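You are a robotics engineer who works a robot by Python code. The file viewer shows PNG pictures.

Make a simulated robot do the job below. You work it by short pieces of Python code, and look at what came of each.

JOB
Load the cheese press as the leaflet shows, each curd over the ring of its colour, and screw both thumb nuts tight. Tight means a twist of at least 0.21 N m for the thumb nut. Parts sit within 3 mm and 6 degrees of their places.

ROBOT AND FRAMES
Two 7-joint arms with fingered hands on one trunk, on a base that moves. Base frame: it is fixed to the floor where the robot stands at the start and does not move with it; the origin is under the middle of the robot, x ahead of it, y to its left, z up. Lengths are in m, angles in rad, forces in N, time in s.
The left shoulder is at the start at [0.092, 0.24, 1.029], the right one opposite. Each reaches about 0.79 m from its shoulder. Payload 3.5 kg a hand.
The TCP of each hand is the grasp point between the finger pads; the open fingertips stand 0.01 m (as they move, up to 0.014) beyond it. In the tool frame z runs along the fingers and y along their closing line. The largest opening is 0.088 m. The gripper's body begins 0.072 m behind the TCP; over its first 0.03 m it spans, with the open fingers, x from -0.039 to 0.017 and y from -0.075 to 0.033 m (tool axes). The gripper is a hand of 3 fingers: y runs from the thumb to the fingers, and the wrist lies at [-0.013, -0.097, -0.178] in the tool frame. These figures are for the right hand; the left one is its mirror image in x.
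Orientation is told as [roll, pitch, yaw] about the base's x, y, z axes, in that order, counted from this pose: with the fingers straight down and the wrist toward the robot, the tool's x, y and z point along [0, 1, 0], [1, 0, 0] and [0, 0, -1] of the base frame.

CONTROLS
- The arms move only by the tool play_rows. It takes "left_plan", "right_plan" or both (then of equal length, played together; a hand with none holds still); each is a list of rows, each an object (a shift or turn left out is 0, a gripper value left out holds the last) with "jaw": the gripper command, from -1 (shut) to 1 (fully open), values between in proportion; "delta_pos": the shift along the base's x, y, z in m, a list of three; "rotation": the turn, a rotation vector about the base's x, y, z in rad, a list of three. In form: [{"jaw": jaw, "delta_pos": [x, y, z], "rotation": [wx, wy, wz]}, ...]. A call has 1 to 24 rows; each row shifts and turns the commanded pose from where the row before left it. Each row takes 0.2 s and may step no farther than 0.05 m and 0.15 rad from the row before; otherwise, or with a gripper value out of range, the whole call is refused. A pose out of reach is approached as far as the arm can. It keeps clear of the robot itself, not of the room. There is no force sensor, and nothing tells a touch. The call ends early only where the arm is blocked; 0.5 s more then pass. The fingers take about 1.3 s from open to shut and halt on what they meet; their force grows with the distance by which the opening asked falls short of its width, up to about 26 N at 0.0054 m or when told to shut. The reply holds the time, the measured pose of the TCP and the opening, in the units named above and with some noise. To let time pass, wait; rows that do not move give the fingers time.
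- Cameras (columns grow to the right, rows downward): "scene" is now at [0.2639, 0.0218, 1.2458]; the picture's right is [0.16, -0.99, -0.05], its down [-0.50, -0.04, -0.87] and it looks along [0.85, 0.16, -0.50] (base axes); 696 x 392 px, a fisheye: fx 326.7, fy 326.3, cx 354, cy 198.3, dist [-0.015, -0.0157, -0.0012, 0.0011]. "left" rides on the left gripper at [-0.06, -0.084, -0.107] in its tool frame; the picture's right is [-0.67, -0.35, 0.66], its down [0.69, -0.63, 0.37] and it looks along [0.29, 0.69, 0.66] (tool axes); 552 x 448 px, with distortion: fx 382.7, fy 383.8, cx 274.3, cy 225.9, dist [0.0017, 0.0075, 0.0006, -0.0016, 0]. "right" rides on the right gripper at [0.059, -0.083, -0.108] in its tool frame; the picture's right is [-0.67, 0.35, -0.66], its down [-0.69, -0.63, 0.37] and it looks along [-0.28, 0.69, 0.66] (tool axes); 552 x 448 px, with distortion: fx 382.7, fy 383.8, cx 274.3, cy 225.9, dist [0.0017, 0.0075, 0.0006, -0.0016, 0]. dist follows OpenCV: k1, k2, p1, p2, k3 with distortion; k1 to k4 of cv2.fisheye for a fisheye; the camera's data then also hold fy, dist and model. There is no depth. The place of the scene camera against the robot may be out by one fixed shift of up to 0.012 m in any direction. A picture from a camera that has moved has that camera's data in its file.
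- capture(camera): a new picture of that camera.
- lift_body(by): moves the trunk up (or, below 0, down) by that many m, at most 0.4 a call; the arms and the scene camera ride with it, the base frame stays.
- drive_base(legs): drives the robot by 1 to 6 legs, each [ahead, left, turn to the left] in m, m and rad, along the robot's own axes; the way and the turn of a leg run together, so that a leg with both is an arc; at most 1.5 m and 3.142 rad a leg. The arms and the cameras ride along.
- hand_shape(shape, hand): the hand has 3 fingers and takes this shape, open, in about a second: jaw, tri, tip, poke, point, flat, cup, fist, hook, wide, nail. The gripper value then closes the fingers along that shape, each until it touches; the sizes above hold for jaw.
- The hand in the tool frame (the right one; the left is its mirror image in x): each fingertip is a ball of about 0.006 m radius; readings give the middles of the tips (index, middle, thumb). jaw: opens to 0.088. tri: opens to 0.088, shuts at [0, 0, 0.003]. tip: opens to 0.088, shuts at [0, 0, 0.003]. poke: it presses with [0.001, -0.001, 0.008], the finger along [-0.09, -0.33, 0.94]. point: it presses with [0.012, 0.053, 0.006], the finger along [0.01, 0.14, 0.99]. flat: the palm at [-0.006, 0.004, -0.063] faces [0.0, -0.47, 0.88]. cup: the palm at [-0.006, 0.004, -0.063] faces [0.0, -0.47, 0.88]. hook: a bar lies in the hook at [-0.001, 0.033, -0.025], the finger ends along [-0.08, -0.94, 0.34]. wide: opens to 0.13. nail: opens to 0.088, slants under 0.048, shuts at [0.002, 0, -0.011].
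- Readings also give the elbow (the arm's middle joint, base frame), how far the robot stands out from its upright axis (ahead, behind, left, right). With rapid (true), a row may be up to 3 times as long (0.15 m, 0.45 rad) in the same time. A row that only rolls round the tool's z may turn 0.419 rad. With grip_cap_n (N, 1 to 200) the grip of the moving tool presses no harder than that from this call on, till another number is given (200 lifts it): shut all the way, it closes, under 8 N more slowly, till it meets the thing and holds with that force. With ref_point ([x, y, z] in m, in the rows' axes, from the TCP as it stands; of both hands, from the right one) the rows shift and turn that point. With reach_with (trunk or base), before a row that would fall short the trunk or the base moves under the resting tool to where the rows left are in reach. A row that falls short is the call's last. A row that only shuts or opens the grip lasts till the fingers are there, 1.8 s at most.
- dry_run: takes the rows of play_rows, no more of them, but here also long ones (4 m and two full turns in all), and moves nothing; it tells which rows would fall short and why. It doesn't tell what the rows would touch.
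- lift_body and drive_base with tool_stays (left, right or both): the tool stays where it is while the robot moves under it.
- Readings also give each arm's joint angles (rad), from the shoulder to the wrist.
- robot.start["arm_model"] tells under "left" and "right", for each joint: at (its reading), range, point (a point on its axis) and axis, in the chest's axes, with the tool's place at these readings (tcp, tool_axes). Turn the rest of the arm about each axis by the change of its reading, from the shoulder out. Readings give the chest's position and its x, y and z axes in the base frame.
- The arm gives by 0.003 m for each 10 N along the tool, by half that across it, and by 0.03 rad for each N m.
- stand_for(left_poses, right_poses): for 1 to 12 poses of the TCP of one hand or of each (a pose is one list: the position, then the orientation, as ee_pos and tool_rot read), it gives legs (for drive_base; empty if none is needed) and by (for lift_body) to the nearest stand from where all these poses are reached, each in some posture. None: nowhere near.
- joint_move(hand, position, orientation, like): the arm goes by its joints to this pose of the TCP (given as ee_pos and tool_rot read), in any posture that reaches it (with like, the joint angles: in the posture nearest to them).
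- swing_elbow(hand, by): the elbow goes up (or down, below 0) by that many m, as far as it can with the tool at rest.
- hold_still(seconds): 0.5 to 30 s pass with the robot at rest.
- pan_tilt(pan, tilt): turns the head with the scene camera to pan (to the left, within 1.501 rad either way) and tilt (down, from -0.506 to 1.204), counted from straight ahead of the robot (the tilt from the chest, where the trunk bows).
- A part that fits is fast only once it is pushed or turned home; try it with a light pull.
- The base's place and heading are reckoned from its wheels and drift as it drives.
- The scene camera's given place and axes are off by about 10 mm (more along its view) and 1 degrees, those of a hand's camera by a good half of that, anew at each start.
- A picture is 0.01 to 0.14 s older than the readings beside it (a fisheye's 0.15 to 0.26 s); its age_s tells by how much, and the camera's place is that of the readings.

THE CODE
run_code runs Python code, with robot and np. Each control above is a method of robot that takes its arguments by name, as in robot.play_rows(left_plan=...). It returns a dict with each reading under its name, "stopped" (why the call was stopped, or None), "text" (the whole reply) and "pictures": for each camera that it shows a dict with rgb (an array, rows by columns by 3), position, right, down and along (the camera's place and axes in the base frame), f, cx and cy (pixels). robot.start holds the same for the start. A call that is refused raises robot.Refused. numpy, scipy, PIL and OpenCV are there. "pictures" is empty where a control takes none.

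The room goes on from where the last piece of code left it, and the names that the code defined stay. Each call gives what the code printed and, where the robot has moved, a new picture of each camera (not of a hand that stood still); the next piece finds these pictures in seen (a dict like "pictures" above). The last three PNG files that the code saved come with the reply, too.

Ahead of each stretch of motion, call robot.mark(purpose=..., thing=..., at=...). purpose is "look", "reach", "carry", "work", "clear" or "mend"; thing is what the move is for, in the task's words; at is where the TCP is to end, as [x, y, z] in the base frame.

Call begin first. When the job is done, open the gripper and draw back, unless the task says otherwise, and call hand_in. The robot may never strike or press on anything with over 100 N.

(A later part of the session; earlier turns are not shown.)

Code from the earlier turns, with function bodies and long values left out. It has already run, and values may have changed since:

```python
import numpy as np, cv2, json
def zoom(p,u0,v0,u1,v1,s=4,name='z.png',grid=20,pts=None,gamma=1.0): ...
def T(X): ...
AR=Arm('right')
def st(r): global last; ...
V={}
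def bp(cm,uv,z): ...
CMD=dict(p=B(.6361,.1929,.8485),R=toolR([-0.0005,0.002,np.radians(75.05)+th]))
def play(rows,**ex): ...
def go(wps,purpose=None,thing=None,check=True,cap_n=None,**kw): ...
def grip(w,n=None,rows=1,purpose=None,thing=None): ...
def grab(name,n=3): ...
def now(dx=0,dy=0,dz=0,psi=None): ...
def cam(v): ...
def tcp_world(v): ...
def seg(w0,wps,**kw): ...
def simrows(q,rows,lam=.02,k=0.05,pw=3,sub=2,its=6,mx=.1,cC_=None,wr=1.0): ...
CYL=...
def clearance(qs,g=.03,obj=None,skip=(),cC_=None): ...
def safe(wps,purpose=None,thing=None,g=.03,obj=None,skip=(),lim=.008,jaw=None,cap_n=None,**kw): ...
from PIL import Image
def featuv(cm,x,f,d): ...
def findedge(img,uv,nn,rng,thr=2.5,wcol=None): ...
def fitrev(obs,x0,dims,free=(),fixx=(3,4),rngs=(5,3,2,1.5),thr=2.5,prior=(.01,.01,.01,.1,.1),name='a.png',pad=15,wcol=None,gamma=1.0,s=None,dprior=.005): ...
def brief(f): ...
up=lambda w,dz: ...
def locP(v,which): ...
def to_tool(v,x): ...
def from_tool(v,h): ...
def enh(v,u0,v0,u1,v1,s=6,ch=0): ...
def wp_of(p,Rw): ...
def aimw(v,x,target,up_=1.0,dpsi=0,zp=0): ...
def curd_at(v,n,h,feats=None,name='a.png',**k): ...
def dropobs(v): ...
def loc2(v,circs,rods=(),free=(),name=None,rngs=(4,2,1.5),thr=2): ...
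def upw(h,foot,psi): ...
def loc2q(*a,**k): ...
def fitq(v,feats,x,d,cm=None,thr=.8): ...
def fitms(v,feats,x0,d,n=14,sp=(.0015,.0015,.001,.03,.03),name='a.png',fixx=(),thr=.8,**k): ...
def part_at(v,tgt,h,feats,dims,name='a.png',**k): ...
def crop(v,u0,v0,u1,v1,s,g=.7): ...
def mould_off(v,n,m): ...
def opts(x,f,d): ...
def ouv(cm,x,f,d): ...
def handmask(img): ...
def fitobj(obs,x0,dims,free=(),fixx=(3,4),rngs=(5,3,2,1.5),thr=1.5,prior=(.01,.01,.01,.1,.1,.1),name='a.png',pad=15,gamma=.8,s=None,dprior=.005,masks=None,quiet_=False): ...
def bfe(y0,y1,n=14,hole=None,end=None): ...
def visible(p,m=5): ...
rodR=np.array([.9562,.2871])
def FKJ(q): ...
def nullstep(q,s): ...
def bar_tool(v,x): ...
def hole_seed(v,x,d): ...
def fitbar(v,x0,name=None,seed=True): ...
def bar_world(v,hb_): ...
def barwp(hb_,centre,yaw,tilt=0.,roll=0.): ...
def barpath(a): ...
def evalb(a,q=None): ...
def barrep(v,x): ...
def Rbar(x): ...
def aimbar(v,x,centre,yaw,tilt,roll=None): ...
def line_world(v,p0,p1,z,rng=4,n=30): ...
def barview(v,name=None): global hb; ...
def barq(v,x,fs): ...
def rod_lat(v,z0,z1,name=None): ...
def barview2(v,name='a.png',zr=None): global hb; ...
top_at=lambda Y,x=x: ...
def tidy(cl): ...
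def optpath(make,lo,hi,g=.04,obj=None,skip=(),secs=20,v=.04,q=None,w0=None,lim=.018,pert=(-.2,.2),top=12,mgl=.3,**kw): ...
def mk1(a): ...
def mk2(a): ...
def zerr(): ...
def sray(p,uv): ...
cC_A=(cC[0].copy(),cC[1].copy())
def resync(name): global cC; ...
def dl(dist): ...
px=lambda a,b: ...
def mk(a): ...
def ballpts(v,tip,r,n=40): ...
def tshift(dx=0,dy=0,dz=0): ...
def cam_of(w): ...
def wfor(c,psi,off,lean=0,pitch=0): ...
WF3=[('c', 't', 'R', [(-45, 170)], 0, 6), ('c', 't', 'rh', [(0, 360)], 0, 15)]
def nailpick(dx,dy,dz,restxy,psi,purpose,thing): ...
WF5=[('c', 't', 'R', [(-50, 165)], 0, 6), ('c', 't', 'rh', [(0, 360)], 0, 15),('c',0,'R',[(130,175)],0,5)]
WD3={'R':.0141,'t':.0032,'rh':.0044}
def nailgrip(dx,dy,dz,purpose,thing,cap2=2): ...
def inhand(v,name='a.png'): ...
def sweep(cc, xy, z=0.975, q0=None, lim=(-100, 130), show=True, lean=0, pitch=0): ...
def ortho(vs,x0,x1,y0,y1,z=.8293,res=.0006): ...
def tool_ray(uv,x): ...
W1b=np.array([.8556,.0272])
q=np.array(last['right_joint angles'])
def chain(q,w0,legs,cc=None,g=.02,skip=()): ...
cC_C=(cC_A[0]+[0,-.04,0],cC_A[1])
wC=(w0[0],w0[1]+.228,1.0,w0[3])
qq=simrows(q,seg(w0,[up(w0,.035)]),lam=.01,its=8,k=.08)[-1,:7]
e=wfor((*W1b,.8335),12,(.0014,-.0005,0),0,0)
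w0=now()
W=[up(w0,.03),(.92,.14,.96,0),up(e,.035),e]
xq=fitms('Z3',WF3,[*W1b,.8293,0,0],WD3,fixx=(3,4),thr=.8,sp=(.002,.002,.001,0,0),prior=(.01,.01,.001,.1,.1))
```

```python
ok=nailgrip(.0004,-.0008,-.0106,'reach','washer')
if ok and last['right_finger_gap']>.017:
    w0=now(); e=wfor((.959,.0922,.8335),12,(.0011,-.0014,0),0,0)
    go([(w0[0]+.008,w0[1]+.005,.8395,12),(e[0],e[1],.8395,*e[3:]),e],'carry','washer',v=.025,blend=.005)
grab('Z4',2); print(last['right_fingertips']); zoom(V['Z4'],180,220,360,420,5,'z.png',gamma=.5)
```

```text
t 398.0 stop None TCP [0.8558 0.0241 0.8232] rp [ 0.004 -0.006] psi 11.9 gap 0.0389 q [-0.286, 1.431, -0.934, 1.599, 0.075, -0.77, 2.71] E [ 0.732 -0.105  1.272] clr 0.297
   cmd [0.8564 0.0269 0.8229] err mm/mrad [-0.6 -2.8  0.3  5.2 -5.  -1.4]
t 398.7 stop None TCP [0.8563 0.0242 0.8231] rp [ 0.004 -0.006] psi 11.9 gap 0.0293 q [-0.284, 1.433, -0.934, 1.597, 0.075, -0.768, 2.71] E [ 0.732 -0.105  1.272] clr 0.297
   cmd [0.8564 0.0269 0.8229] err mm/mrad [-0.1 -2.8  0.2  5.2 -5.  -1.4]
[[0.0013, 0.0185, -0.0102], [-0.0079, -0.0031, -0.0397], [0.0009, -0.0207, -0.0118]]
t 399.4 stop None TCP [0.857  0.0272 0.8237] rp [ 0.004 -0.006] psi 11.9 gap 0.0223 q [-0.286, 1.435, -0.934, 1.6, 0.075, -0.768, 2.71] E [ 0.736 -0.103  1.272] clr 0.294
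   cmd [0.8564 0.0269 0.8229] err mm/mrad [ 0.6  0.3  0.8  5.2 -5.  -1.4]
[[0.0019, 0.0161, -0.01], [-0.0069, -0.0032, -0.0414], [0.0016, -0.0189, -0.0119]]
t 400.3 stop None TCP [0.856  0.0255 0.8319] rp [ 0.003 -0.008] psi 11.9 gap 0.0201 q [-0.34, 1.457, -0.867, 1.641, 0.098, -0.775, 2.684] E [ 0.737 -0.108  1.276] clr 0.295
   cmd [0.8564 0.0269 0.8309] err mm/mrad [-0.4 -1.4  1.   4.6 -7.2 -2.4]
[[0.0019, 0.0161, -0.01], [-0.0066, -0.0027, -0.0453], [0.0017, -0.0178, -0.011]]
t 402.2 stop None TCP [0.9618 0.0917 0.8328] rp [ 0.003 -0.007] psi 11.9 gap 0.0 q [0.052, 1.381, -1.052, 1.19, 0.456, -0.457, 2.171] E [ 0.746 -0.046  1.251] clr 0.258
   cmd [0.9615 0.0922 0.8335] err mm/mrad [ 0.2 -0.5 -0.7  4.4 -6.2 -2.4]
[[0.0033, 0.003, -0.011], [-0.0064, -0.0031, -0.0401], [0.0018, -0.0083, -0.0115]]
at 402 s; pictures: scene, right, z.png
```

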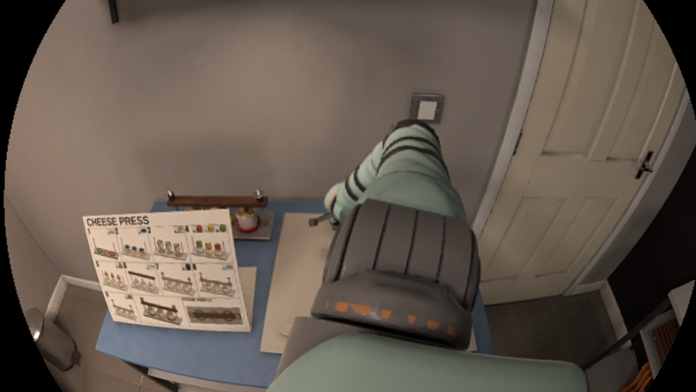

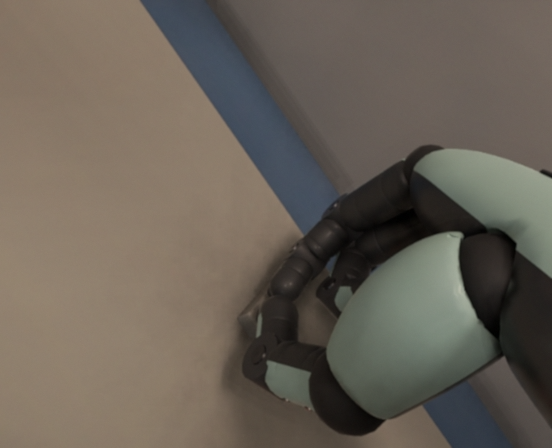

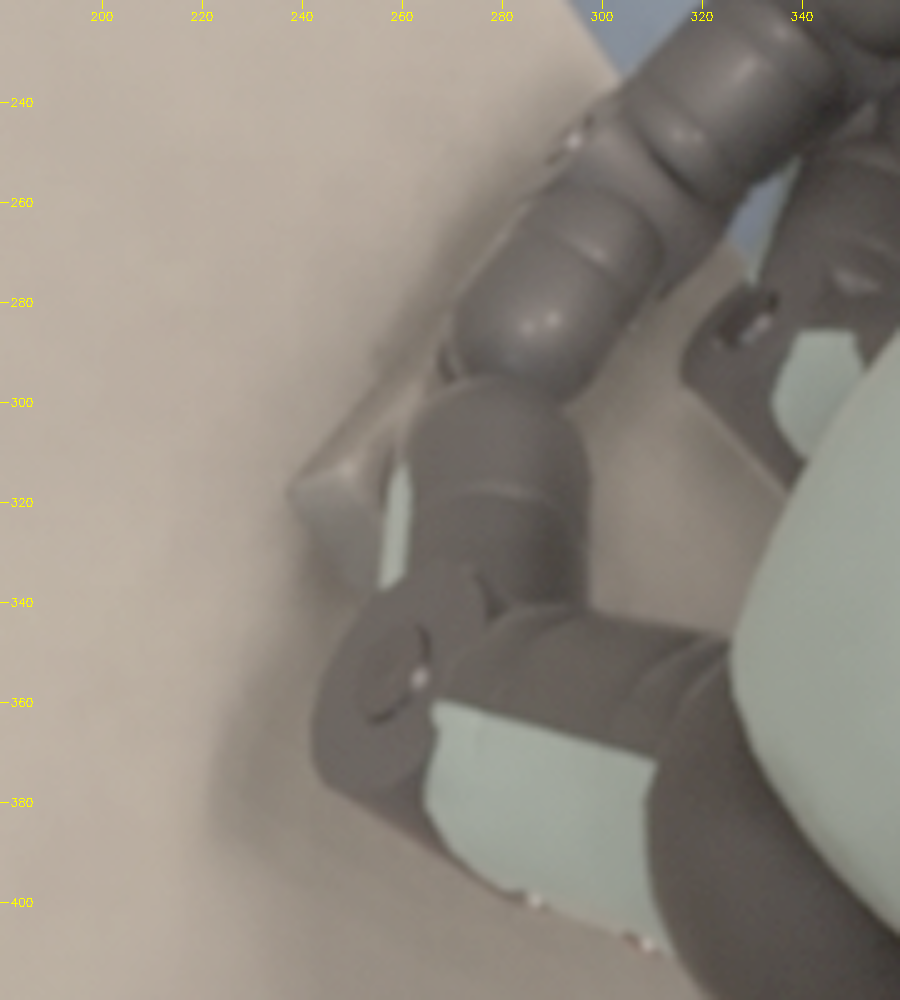

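```python
w0=now()
safe([(w0[0]-.01,w0[1]-.006,.85,12),(.862,.03,.862,12)],'mend','washer',g=.02,v=.03,jaw=.036,jaw_at=1,cap_n=200)
grab('Z5'); Image.fromarray(crop('Z5',0,0,552,448,2,.7)).save('a.png')
```

```text
plan n 6 end q [-0.4   1.56 -0.8   1.73  0.15 -0.77  2.68] E [ 0.74 -0.11  1.31] maxdq 0.13 mg 0.32 err 0.000 {'table': (0.007, 0, 1), 'n1': (0.024, 5, 2)}
t 403.8 stop None TCP [0.861  0.0303 0.8619] rp [ 0.004 -0.008] psi 12.0 gap 0.0357 q [-0.368, 1.559, -0.843, 1.728, 0.147, -0.784, 2.7] E [ 0.739 -0.103  1.308] clr 0.290
   cmd [0.862 0.03  0.862] err mm/mrad [-1.   0.3 -0.1  5.6 -7.  -0.4]
at 404 s; pictures: scene, right, a.png
```

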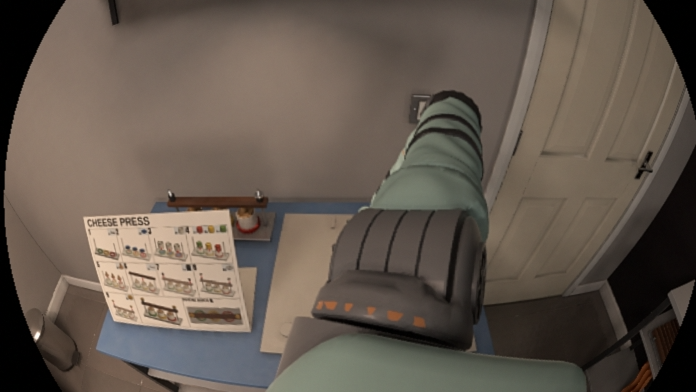

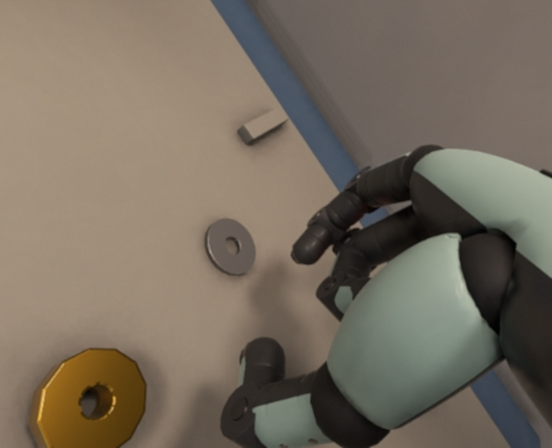

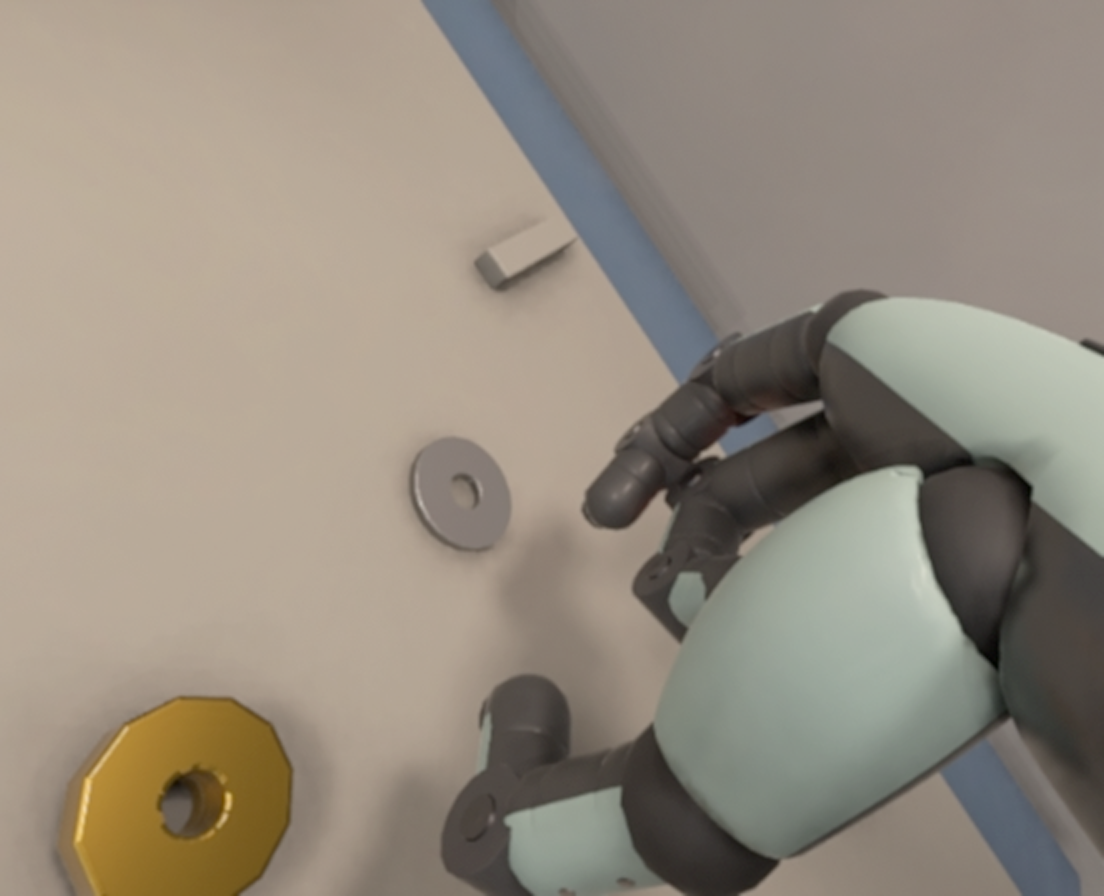

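```python
p=bp(cam('Z5'),np.array([231.,246]),.8325)
xq=fitms('Z5',[('c', 't', 'R', [(0, 360)], 0, 8), ('c', 't', 'rh', [(0, 360)], 0, 15)],[*p[:2],.8288,0,0],WD3,fixx=(2,3,4),thr=.8,sp=(.001,.001,0,0,0),name=None)
print('rest',bp(cam('Z5'),np.array([[487/2-.25,249/2-.25],[505/2-.25,276/2-.25],[577/2-.25,239/2-.25]]),.835))
W1b=xq[:2].copy()
e=wfor((*W1b,.8320),22,(.0014,-.0005,0),0,0)
safe([up(e,.008),e],'mend','washer',g=.02,v=.02,blend=.005)
grab('Z6'); print(last['right_fingertips'])
xq=fitms('Z6',WF3,[*W1b,.8293,0,0],WD3,fixx=(3,4),thr=.8,sp=(.002,.002,.001,0,0),prior=(.01,.01,.001,.1,.1)); print(to_tool('Z6',xq))
```

```text
fit [0.8912 0.0505 0.8288 0.     0.    ] {} sd mm [0.05 0.05]
    [(37, 45, -0.18, 0.22), (23, 24, -0.25, 0.39)]
   q 0.60
rest [[0.9495 0.0966 0.835 ]
 [0.949  0.0877 0.835 ]
 [0.9928 0.086  0.835 ]]
plan n 4 end q [-0.27  1.44 -0.87  1.48 -0.04 -0.54  2.52] E [ 0.74 -0.1   1.27] maxdq 0.10 mg 0.34 err 0.000 {'table': (-0.006, 3, 1), 'n1': (0.023, 0, 2)}
t 405.1 stop None TCP [0.8936 0.0496 0.8316] rp [ 0.001 -0.008] psi 21.9 gap 0.0357 q [-0.264, 1.436, -0.876, 1.473, -0.033, -0.538, 2.522] E [ 0.736 -0.1    1.271] clr 0.293
   cmd [0.8931 0.0502 0.832 ] err mm/mrad [ 0.5 -0.6 -0.4  3.9 -7.  -1.9]
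[[0.0007, 0.0233, -0.0099], [-0.0064, -0.0031, -0.0401], [0.0006, -0.0241, -0.0106]]
fit [0.8929 0.0511 0.8285 0.     0.    ] {} sd mm [0.28 0.06 0.29]
    [(29, 35, -0.02, 0.12), (23, 24, 0.04, 0.18)]
   q 0.73
(array([0.0016, 0.0006, 0.003 ]), array([-0.0012,  0.0041, -1.    ]))
at 405 s; pictures: scene, right, a.png
```

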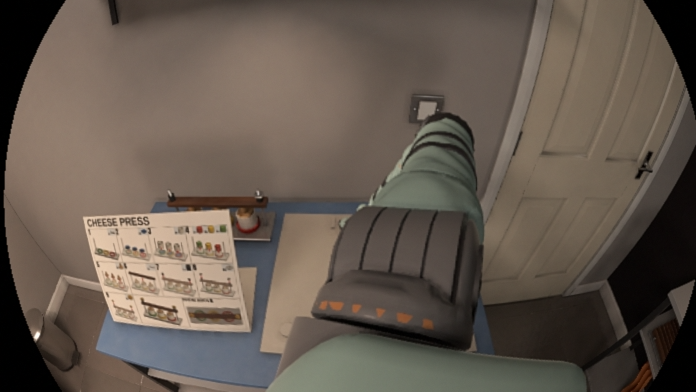

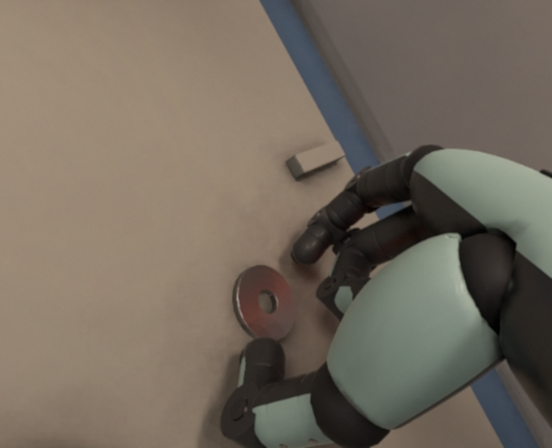

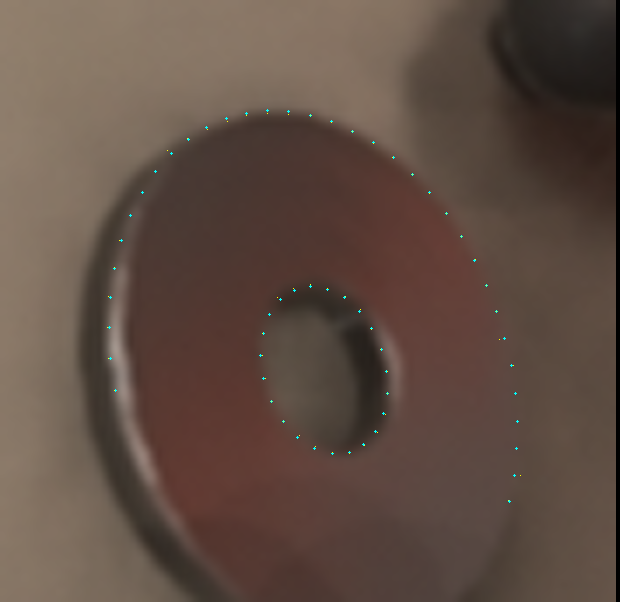

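```python
go([tshift(0,.0012,-.0055),tshift(0,.0012,-.0092)],'mend','washer',v=.004,blend=0,ease=False)
grip(0,5)
for k in range(3):
    if last['right_finger_gap']<=.0245: break
    play([{'jaw':-1.,'delta_pos':[0,0,.0004 if k else 0.]}]); print(last['right_fingertips'])
if .0195<last['right_finger_gap']<=.0245:
    e1=wfor((.922,.075,T(CMD['p'])[2]+.0006),22,(.0013,-.0014,0),0,0); e=wfor((.958,.092,.8325),22,(.0013,-.0014,0),0,0)
    go([e1],'carry','washer',v=.01); print(last['right_fingertips'])
    if last['right_finger_gap']>.0185:
        go([(e1[0]+.002,e1[1]+.001,.8368,22),(e[0],e[1],.8368,22),e],'carry','washer',v=.009,blend=.003); print(last['right_fingertips'])
        if last['right_finger_gap']>.017: grip(.034,200)
grab('Z7',2); zoom(V['Z7'],180,220,360,420,5,'z.png',gamma=.5)
```

```text
t 406.0 stop None TCP [0.8949 0.0507 0.8242] rp [ 0.001 -0.01 ] psi 21.8 gap 0.0355 q [-0.251, 1.407, -0.878, 1.438, -0.042, -0.527, 2.508] E [ 0.734 -0.096  1.262] clr 0.293
   cmd [0.8942 0.0506 0.8228] err mm/mrad [ 0.7  0.1  1.4  4.7 -8.9 -3.9]
t 406.7 stop None TCP [0.8945 0.0507 0.8241] rp [ 0.001 -0.008] psi 21.8 gap 0.0259 q [-0.251, 1.407, -0.878, 1.438, -0.042, -0.527, 2.508] E [ 0.734 -0.096  1.262] clr 0.293
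   cmd [0.8942 0.0506 0.8228] err mm/mrad [ 0.4  0.1  1.3  3.9 -7.1 -3.9]
[[0.0012, 0.0172, -0.0107], [-0.0064, -0.0031, -0.0401], [0.0008, -0.019, -0.011]]
t 407.4 stop None TCP [0.8939 0.0492 0.823 ] rp [-0.001 -0.008] psi 21.8 gap 0.0207 q [-0.251, 1.408, -0.88, 1.44, -0.042, -0.527, 2.508] E [ 0.734 -0.096  1.262] clr 0.294
   cmd [0.8942 0.0506 0.8228] err mm/mrad [-0.3 -1.4  0.2  2.1 -7.8 -4. ]
[[0.0021, 0.0164, -0.0093], [-0.0065, -0.0026, -0.0432], [0.0011, -0.0177, -0.0111]]
t 408.7 stop None TCP [0.9231 0.0719 0.8235] rp [ 0.001 -0.01 ] psi 21.8 gap 0.0197 q [-0.115, 1.389, -0.956, 1.311, 0.058, -0.431, 2.379] E [ 0.742 -0.079  1.254] clr 0.281
   cmd [0.9247 0.0751 0.8234] err mm/mrad [-1.6 -3.2  0.1  4.7 -8.9 -3.9]
[[0.0019, 0.0147, -0.0099], [-0.0069, -0.003, -0.0474], [0.0015, -0.0185, -0.0111]]
t 410.5 stop None TCP [0.96   0.0926 0.8317] rp [ 0.001 -0.008] psi 21.9 gap 0.0202 q [0.044, 1.381, -1.08, 1.154, 0.19, -0.304, 2.225] E [ 0.745 -0.051  1.246] clr 0.273
   cmd [0.9607 0.0921 0.8325] err mm/mrad [-0.7  0.5 -0.8  3.9 -7.  -1.9]
[[0.0018, 0.0161, -0.0102], [-0.0069, -0.003, -0.0474], [0.002, -0.0184, -0.0112]]
t 411.9 stop None TCP [0.9611 0.0915 0.8311] rp [-0.001 -0.008] psi 21.8 gap 0.0344 q [0.044, 1.377, -1.079, 1.152, 0.188, -0.305, 2.227] E [ 0.748 -0.054  1.251] clr 0.274
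   cmd [0.9607 0.0921 0.8325] err mm/mrad [ 0.4 -0.6 -1.4  2.1 -7.8 -4. ]
[[0.0008, 0.0226, -0.0096], [-0.0079, -0.003, -0.04], [0.0013, -0.0247, -0.0122]]
at 412 s; pictures: scene, right, z.png
```

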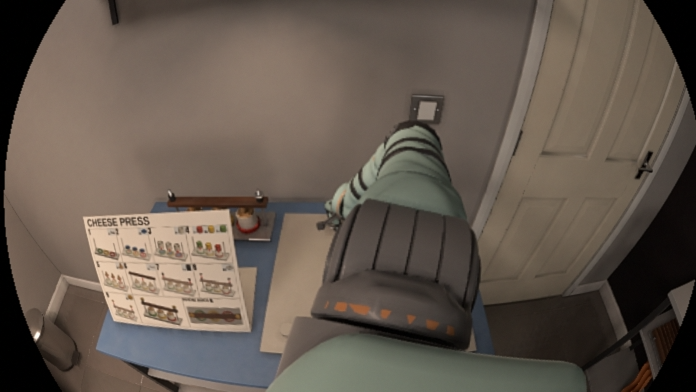

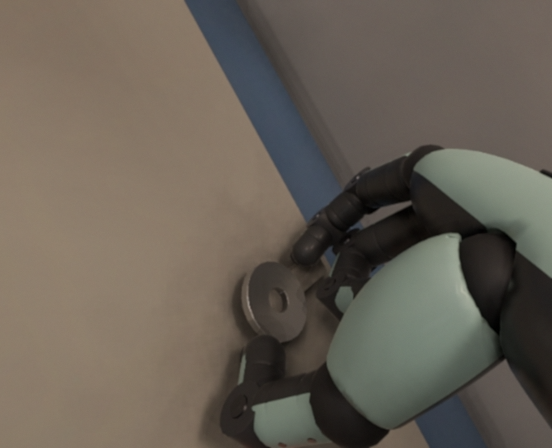

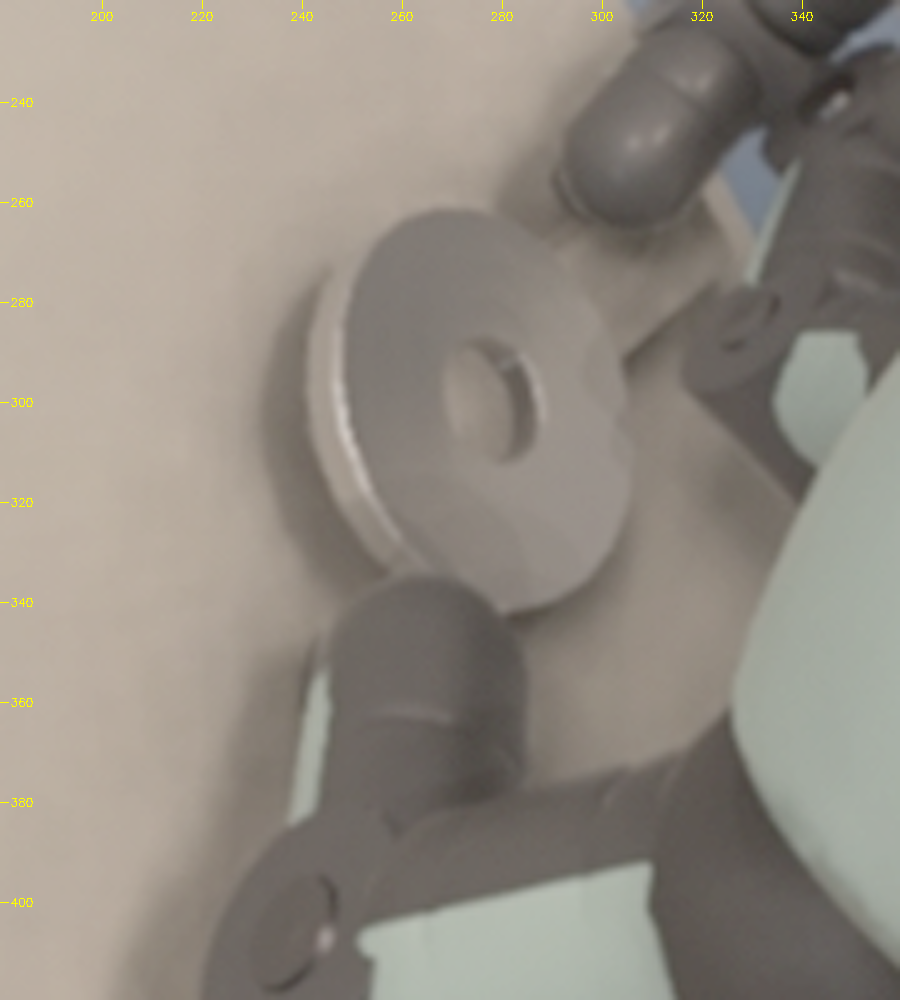

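```python
xq,dq=fitrev([('Z7',WF5)],[.958,.092,.8353],WD3,fixx=(),thr=.8,prior=(.01,.01,.001,.1,.1),name=None); W1r=xq[:2].copy()
w0=now(); e=wfor((*W1r,.860),-68,(-.002,-.0012,0),0,0)
safe([up(w0,.012),e],'reach','washer',g=.02,v=.02,w=.14,blend=.004)
st(robot.hand_shape(shape='jaw',hand='right'))
grab('Z8'); print(last['right_fingertips'])
WF6=[('c', 't', 'R', [(0,360)], 0, 8), ('c', 't', 'rh', [(0, 360)], 0, 15),('c',0,'R',[(130,230)],0,8)]
xq=fitms('Z8',WF6,[*W1r,.8353,0,0],WD3,thr=.7,sp=(.002,.002,.001,0,0),prior=(.01,.01,.001,.03,.03),gamma=.6); print(to_tool('Z8',xq))
zoom(V['Z8'],140,220,340,420,4,'z.png',gamma=.5)
```

```text
fit [ 0.9587  0.0928  0.8359  0.0212 -0.006 ] {} sd mm [0.35 0.09 0.35 6.69 6.84]
    [(32, 35, 0.01, 0.21), (24, 24, 0.03, 0.38), (9, 9, 0.03, 0.13)]
plan n 13 end q [ 0.39  1.18 -1.03  0.81  1.58 -1.5   2.77] E [0.74 0.03 1.21] maxdq 0.17 mg 0.23 err 0.000 {'wall': (0.034, 12, 16), 'table': (0.003, 0, 1), 'b0': (0.039, 9, 16), 'slR': (0.041, 9, 16)}
t 415.0 stop None TCP [0.9618 0.0918 0.8596] rp [ 0.002 -0.005] psi -68.1 gap 0.0344 q [0.424, 1.208, -1.127, 0.826, 1.634, -1.457, 2.763] E [0.742 0.035 1.223] clr 0.174
   cmd [0.9619 0.0932 0.86  ] err mm/mrad [-0.1 -1.4 -0.4 -3.9 -3.7 -1.2]
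t 415.9 stop None TCP [0.9615 0.0924 0.8596] rp [ 0.001 -0.005] psi -68.1 gap 0.0777 q [0.426, 1.206, -1.127, 0.824, 1.635, -1.459, 2.761] E [0.742 0.036 1.221] clr 0.174
[[0.0037, 0.0477, 0.0028], [-0.0093, 0.0452, 0.0037], [0.0004, -0.0471, 0.0023]]
fit [0.957  0.0923 0.8335 0.0124 0.0262] {} sd mm [0.11 0.28 0.37 7.72 8.17]
    [(41, 45, -0.07, 0.25), (23, 24, 0.49, 0.61), (10, 12, 0.17, 0.18)]
   q 0.56
(array([-0.0037, -0.0019,  0.026 ]), array([ 0.0196,  0.0252, -0.9995]))
at 416 s; pictures: scene, right, a.png, z.png
```

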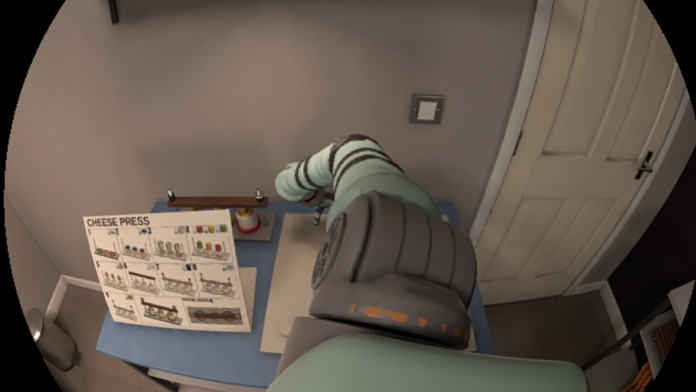

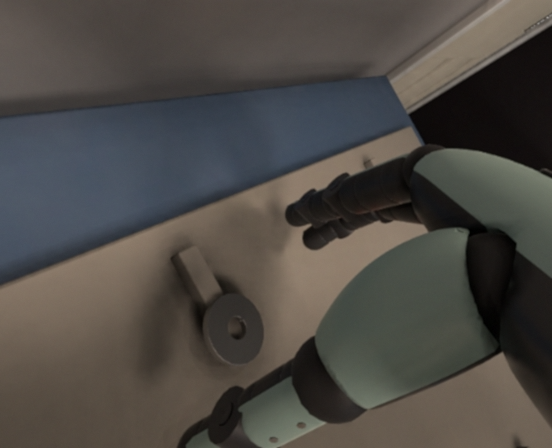

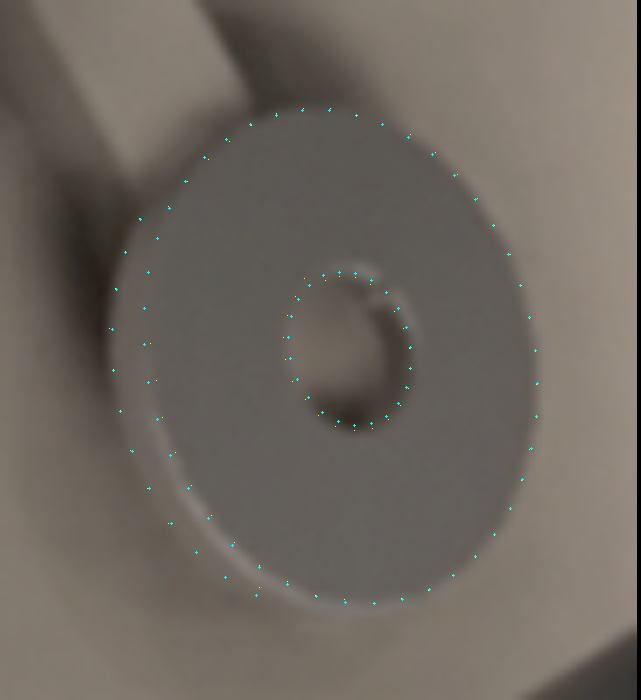

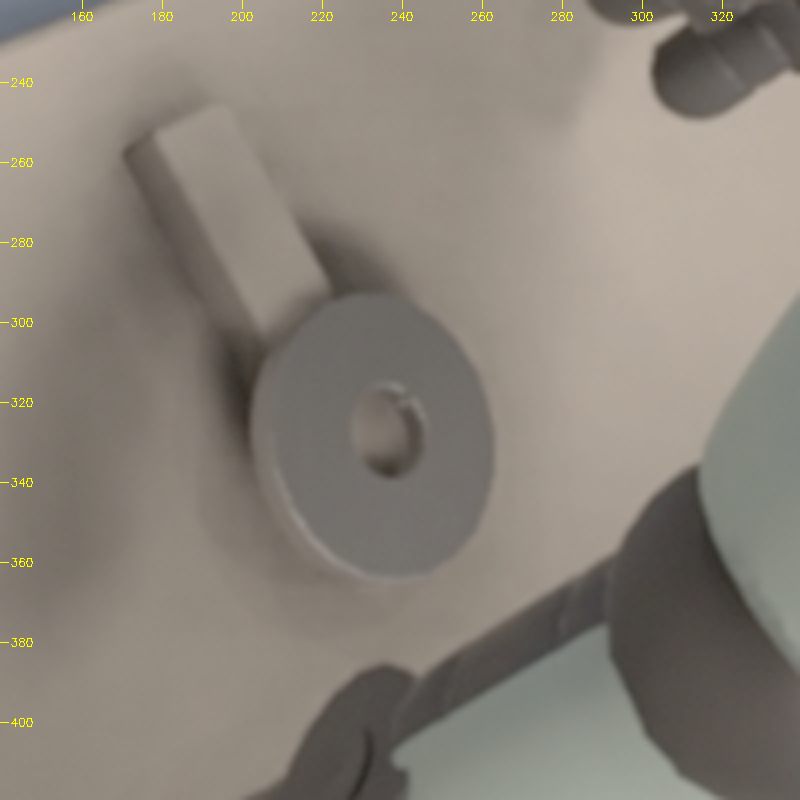

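```python
xq=fitms('Z8',WF6,[*xq[:2],.8353,0,0],WD3,fixx=(2,3,4),thr=.7,sp=(.001,.001,0,0,0),name=None); h=to_tool('Z8',xq); print(h)
t,_=tcp_world('Z8'); dzc=.8408-t[2]
go([tshift(h[0][0]+.0017,h[0][1]+.0012,-.004),tshift(h[0][0]+.0017,h[0][1]+.0012,dzc)],'reach','washer',v=.005,jaw=.038,blend=.002)
grab('Z9'); print(last['right_fingertips'],tcp_world('Z9')[0])
WF7=[('c', 't', 'R', [(-70,165)], 0, 8), ('c', 't', 'rh', [(0, 360)], 0, 15),('c',0,'R',[(125,165)],0,8)]
xq=fitms('Z9',WF7,[*xq[:2],.8353,0,0],WD3,fixx=(2,3,4),thr=.7,sp=(.001,.001,0,0,0),gamma=.5); print(to_tool('Z9',xq))
x2=fitms('Z9',WF7,[*xq[:2],.8353,0,0],WD3,fixx=(3,4),thr=.7,sp=(.001,.001,0,0,0),name=None); print(to_tool('Z9',x2))
zoom(V['Z9'],200,220,350,400,6,'z.png',gamma=.5)
```

```text
fit [0.9574 0.0938 0.8353 0.     0.    ] {} sd mm [0.04 0.04]
    [(29, 45, -0.11, 0.17), (23, 24, -0.07, 0.28), (10, 12, -0.56, 0.56)]
   q 0.54
(array([-0.0028, -0.0031,  0.0242]), array([-0.    ,  0.0038, -1.    ]))
t 417.5 stop None TCP [0.9602 0.0935 0.8407] rp [ 0.001 -0.005] psi -68.1 gap 0.0339 q [0.435, 1.129, -1.127, 0.716, 1.609, -1.424, 2.716] E [0.734 0.049 1.205] clr 0.170
   cmd [0.9601 0.0945 0.8413] err mm/mrad [ 0.1 -1.  -0.6 -4.3 -2.8 -1.2]
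[[0.0043, 0.0194, 0.0022], [-0.0086, 0.0253, 0.0032], [0.0008, -0.0171, 0.0014]] [0.9595 0.0936 0.8407]
fit [0.9572 0.0906 0.8353 0.     0.    ] {} sd mm [0.04 0.05]
    [(26, 29, -0.0, 0.15), (12, 24, -0.14, 0.23), (4, 5, -0.49, 0.79)]
   q 0.41
(array([-0.0033,  0.002 ,  0.0054]), array([ 0.0001,  0.0039, -1.    ]))
fit [0.9571 0.0903 0.8351 0.     0.    ] {} sd mm [0.09 0.31 0.3 ]
    [(26, 29, 0.03, 0.21), (11, 24, -0.12, 0.17), (4, 5, -0.4, 0.72)]
   q 0.42
(array([-0.0034,  0.0022,  0.0057]), array([ 0.0001,  0.0039, -1.    ]))
at 418 s; pictures: scene, right, a.png, z.png
```

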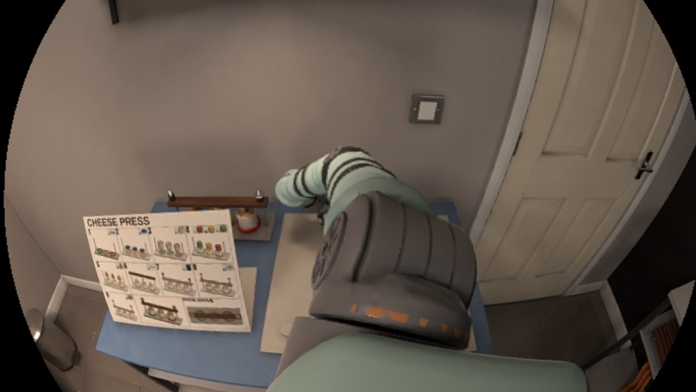

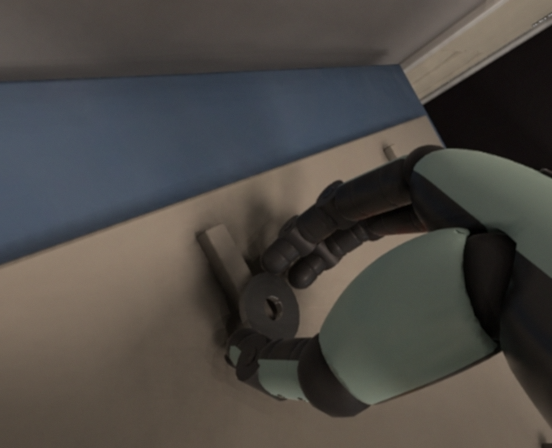

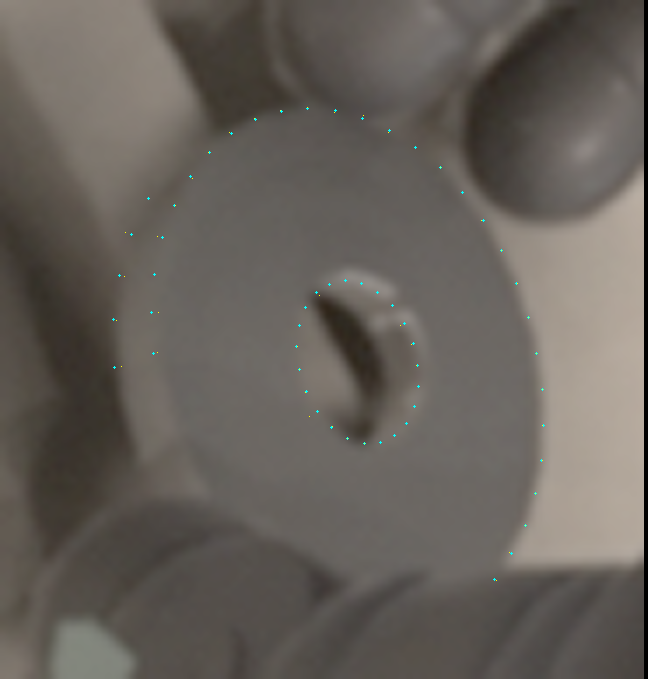

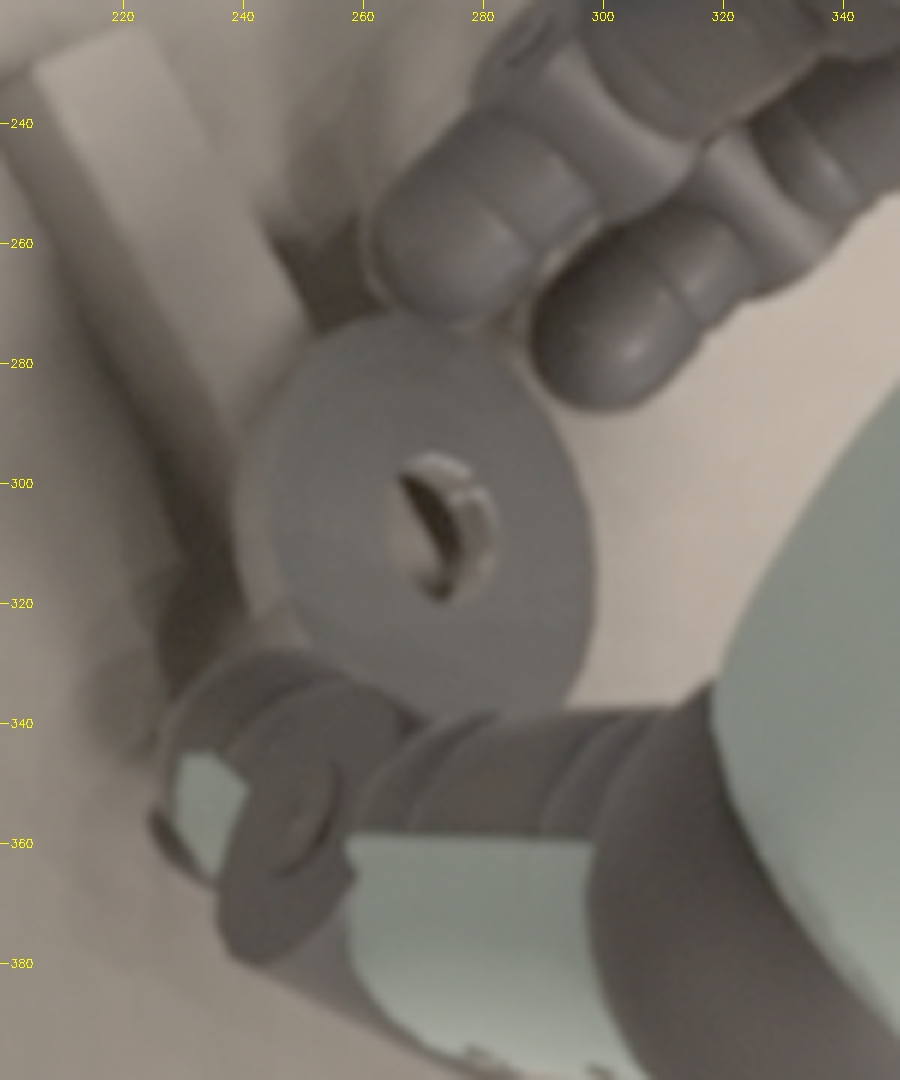

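```python
cs=robot.hold_still(seconds=.5); st(cs); print(cs['right_fingertips'])
grab('Za')
pts=[]
for tp in last['right_fingertips']: pts+=ballpts('Za',tp,.006)
zoom(V['Za'],210,230,340,390,7,'z.png',gamma=.5,pts=pts)
xq=fitms('Za',WF7,[*xq[:2],.8353,0,0],WD3,fixx=(2,),thr=.7,sp=(.001,.001,0,.02,.02),name=None); print(to_tool('Za',xq))
```

```text
t 418.1 stop None TCP [0.9602 0.0934 0.8407] rp [ 0.001 -0.005] psi -68.1 gap 0.0374 q [0.435, 1.129, -1.127, 0.716, 1.609, -1.424, 2.717] E [0.734 0.049 1.205] clr 0.170
[[0.0049, 0.0251, 0.0026], [-0.0086, 0.0253, 0.0032], [0.0002, -0.0259, 0.0022]]
fit [ 0.9571  0.0905  0.8353  0.0064 -0.0053] {} sd mm [0.04 0.05 5.56 6.65]
    [(25, 29, 0.06, 0.12), (15, 24, -0.29, 0.33), (3, 5, -0.12, 0.12)]
   q 0.53
(array([-0.0033,  0.0019,  0.0054]), array([-0.0072,  0.0079, -0.9999]))
at 418 s; pictures: scene, right, z.png
```

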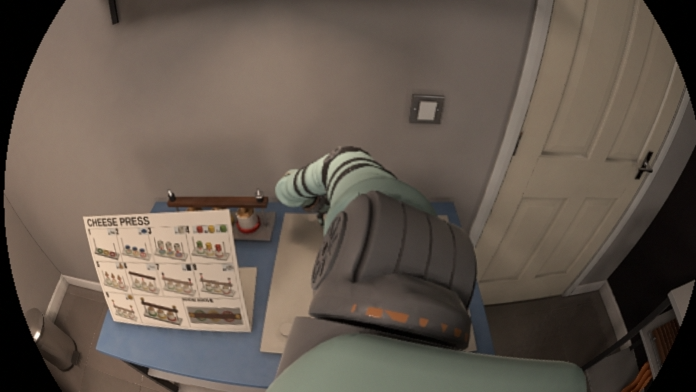

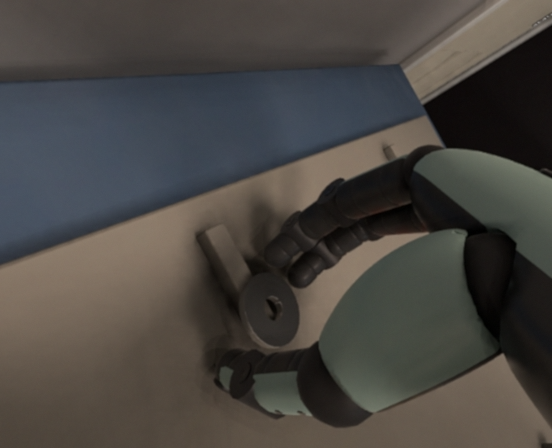

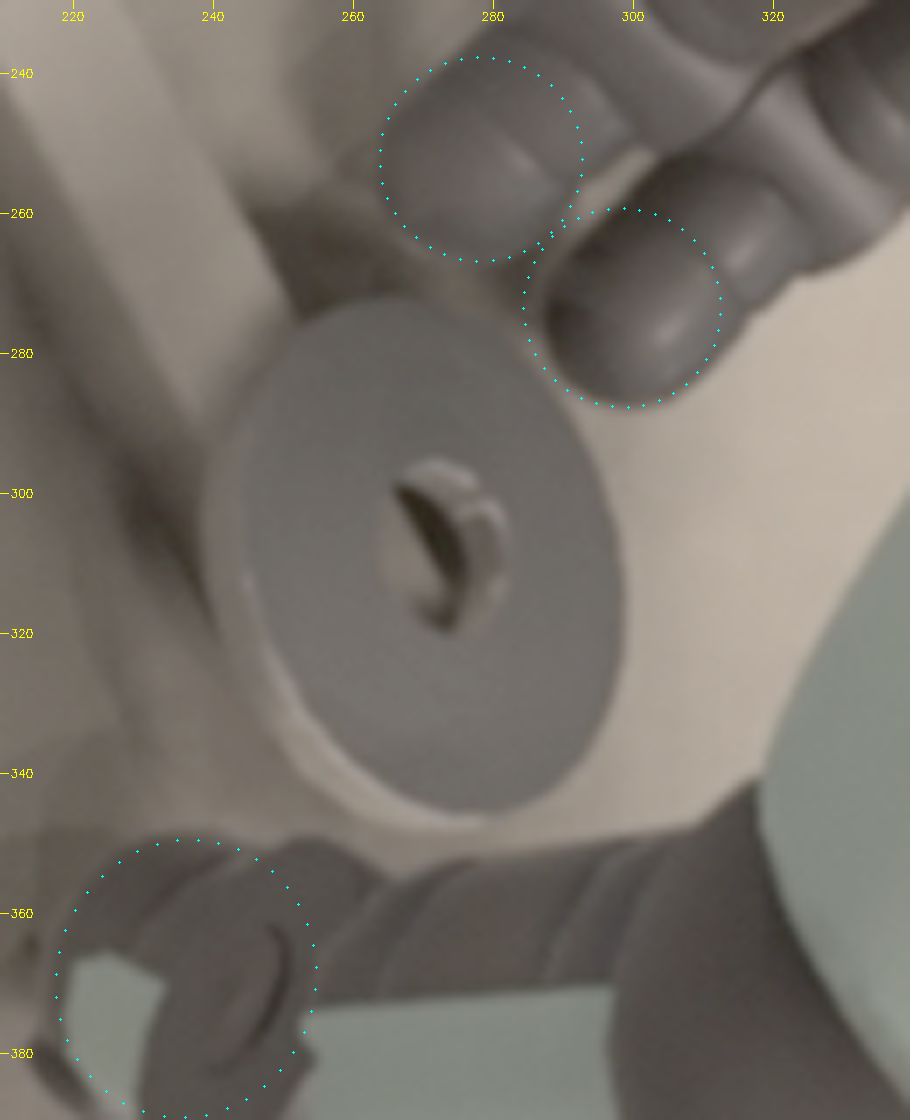

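```python
go([tshift(-.0015,.0028,-.0008)],'reach','washer',v=.003,ease=False)
grip(0,2)
for k in range(2):
    g0=last['right_finger_gap']; play([{'jaw':-1.}]); print(last['right_fingertips'])
    if abs(g0-last['right_finger_gap'])<.001: break
grab('Zb',2)
WF8=[('c', 't', 'R', [(-75,-25),(55,150)], 0, 6), ('c', 't', 'rh', [(0, 360)], 0, 15),('c',0,'R',[(120,150)],0,6)]
xq=fitms('Zb',WF8,from_tool('Zb',(np.array([-.0018,-.001,.0046]),np.array([0,0,-1.]))),WD3,thr=.6,sp=(.001,.001,.001,.02,.02),prior=(.003,.003,.001,.1,.1),gamma=.5); print(to_tool('Zb',xq))
zoom(V['Zb'],210,230,340,390,6,'z.png',gamma=.5)
```

```text
t 418.9 stop None TCP [0.9589 0.0915 0.8414] rp [ 0.001 -0.005] psi -68.1 gap 0.0374 q [0.428, 1.136, -1.127, 0.726, 1.609, -1.419, 2.719] E [0.736 0.045 1.205] clr 0.172
   cmd [0.9598 0.0914 0.8405] err mm/mrad [-0.9  0.2  0.9 -4.3 -2.8 -1.2]
t 420.2 stop None TCP [0.9589 0.0916 0.8413] rp [ 0.001 -0.005] psi -68.1 gap 0.0225 q [0.428, 1.136, -1.127, 0.724, 1.609, -1.419, 2.719] E [0.736 0.045 1.205] clr 0.172
   cmd [0.9598 0.0914 0.8405] err mm/mrad [-0.9  0.3  0.8 -4.3 -2.8 -1.2]
[[0.0046, 0.0147, 0.0035], [-0.0083, 0.016, 0.0035], [0.0003, -0.0187, 0.002]]
t 420.5 stop None TCP [0.9588 0.0916 0.8414] rp [ 0.001 -0.005] psi -68.1 gap 0.0217 q [0.428, 1.136, -1.127, 0.726, 1.609, -1.419, 2.719] E [0.736 0.045 1.205] clr 0.172
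   cmd [0.9598 0.0914 0.8405] err mm/mrad [-1.   0.2  0.9 -4.3 -2.8 -1.2]
[[0.0052, 0.0146, 0.0038], [-0.0083, 0.016, 0.0035], [0.0003, -0.0187, 0.002]]
fit [0.9556 0.0925 0.8377 0.0878 0.0573] {} sd mm [ 0.14  0.5   0.52 13.34 10.68]
    [(18, 23, 0.08, 0.53), (19, 24, 0.1, 0.2), (3, 5, -0.45, 0.45)]
   q 0.38
(array([-0.0022, -0.0026,  0.0029]), array([ 0.0202,  0.1062, -0.9941]))
at 421 s; pictures: scene, right, a.png, z.png
```

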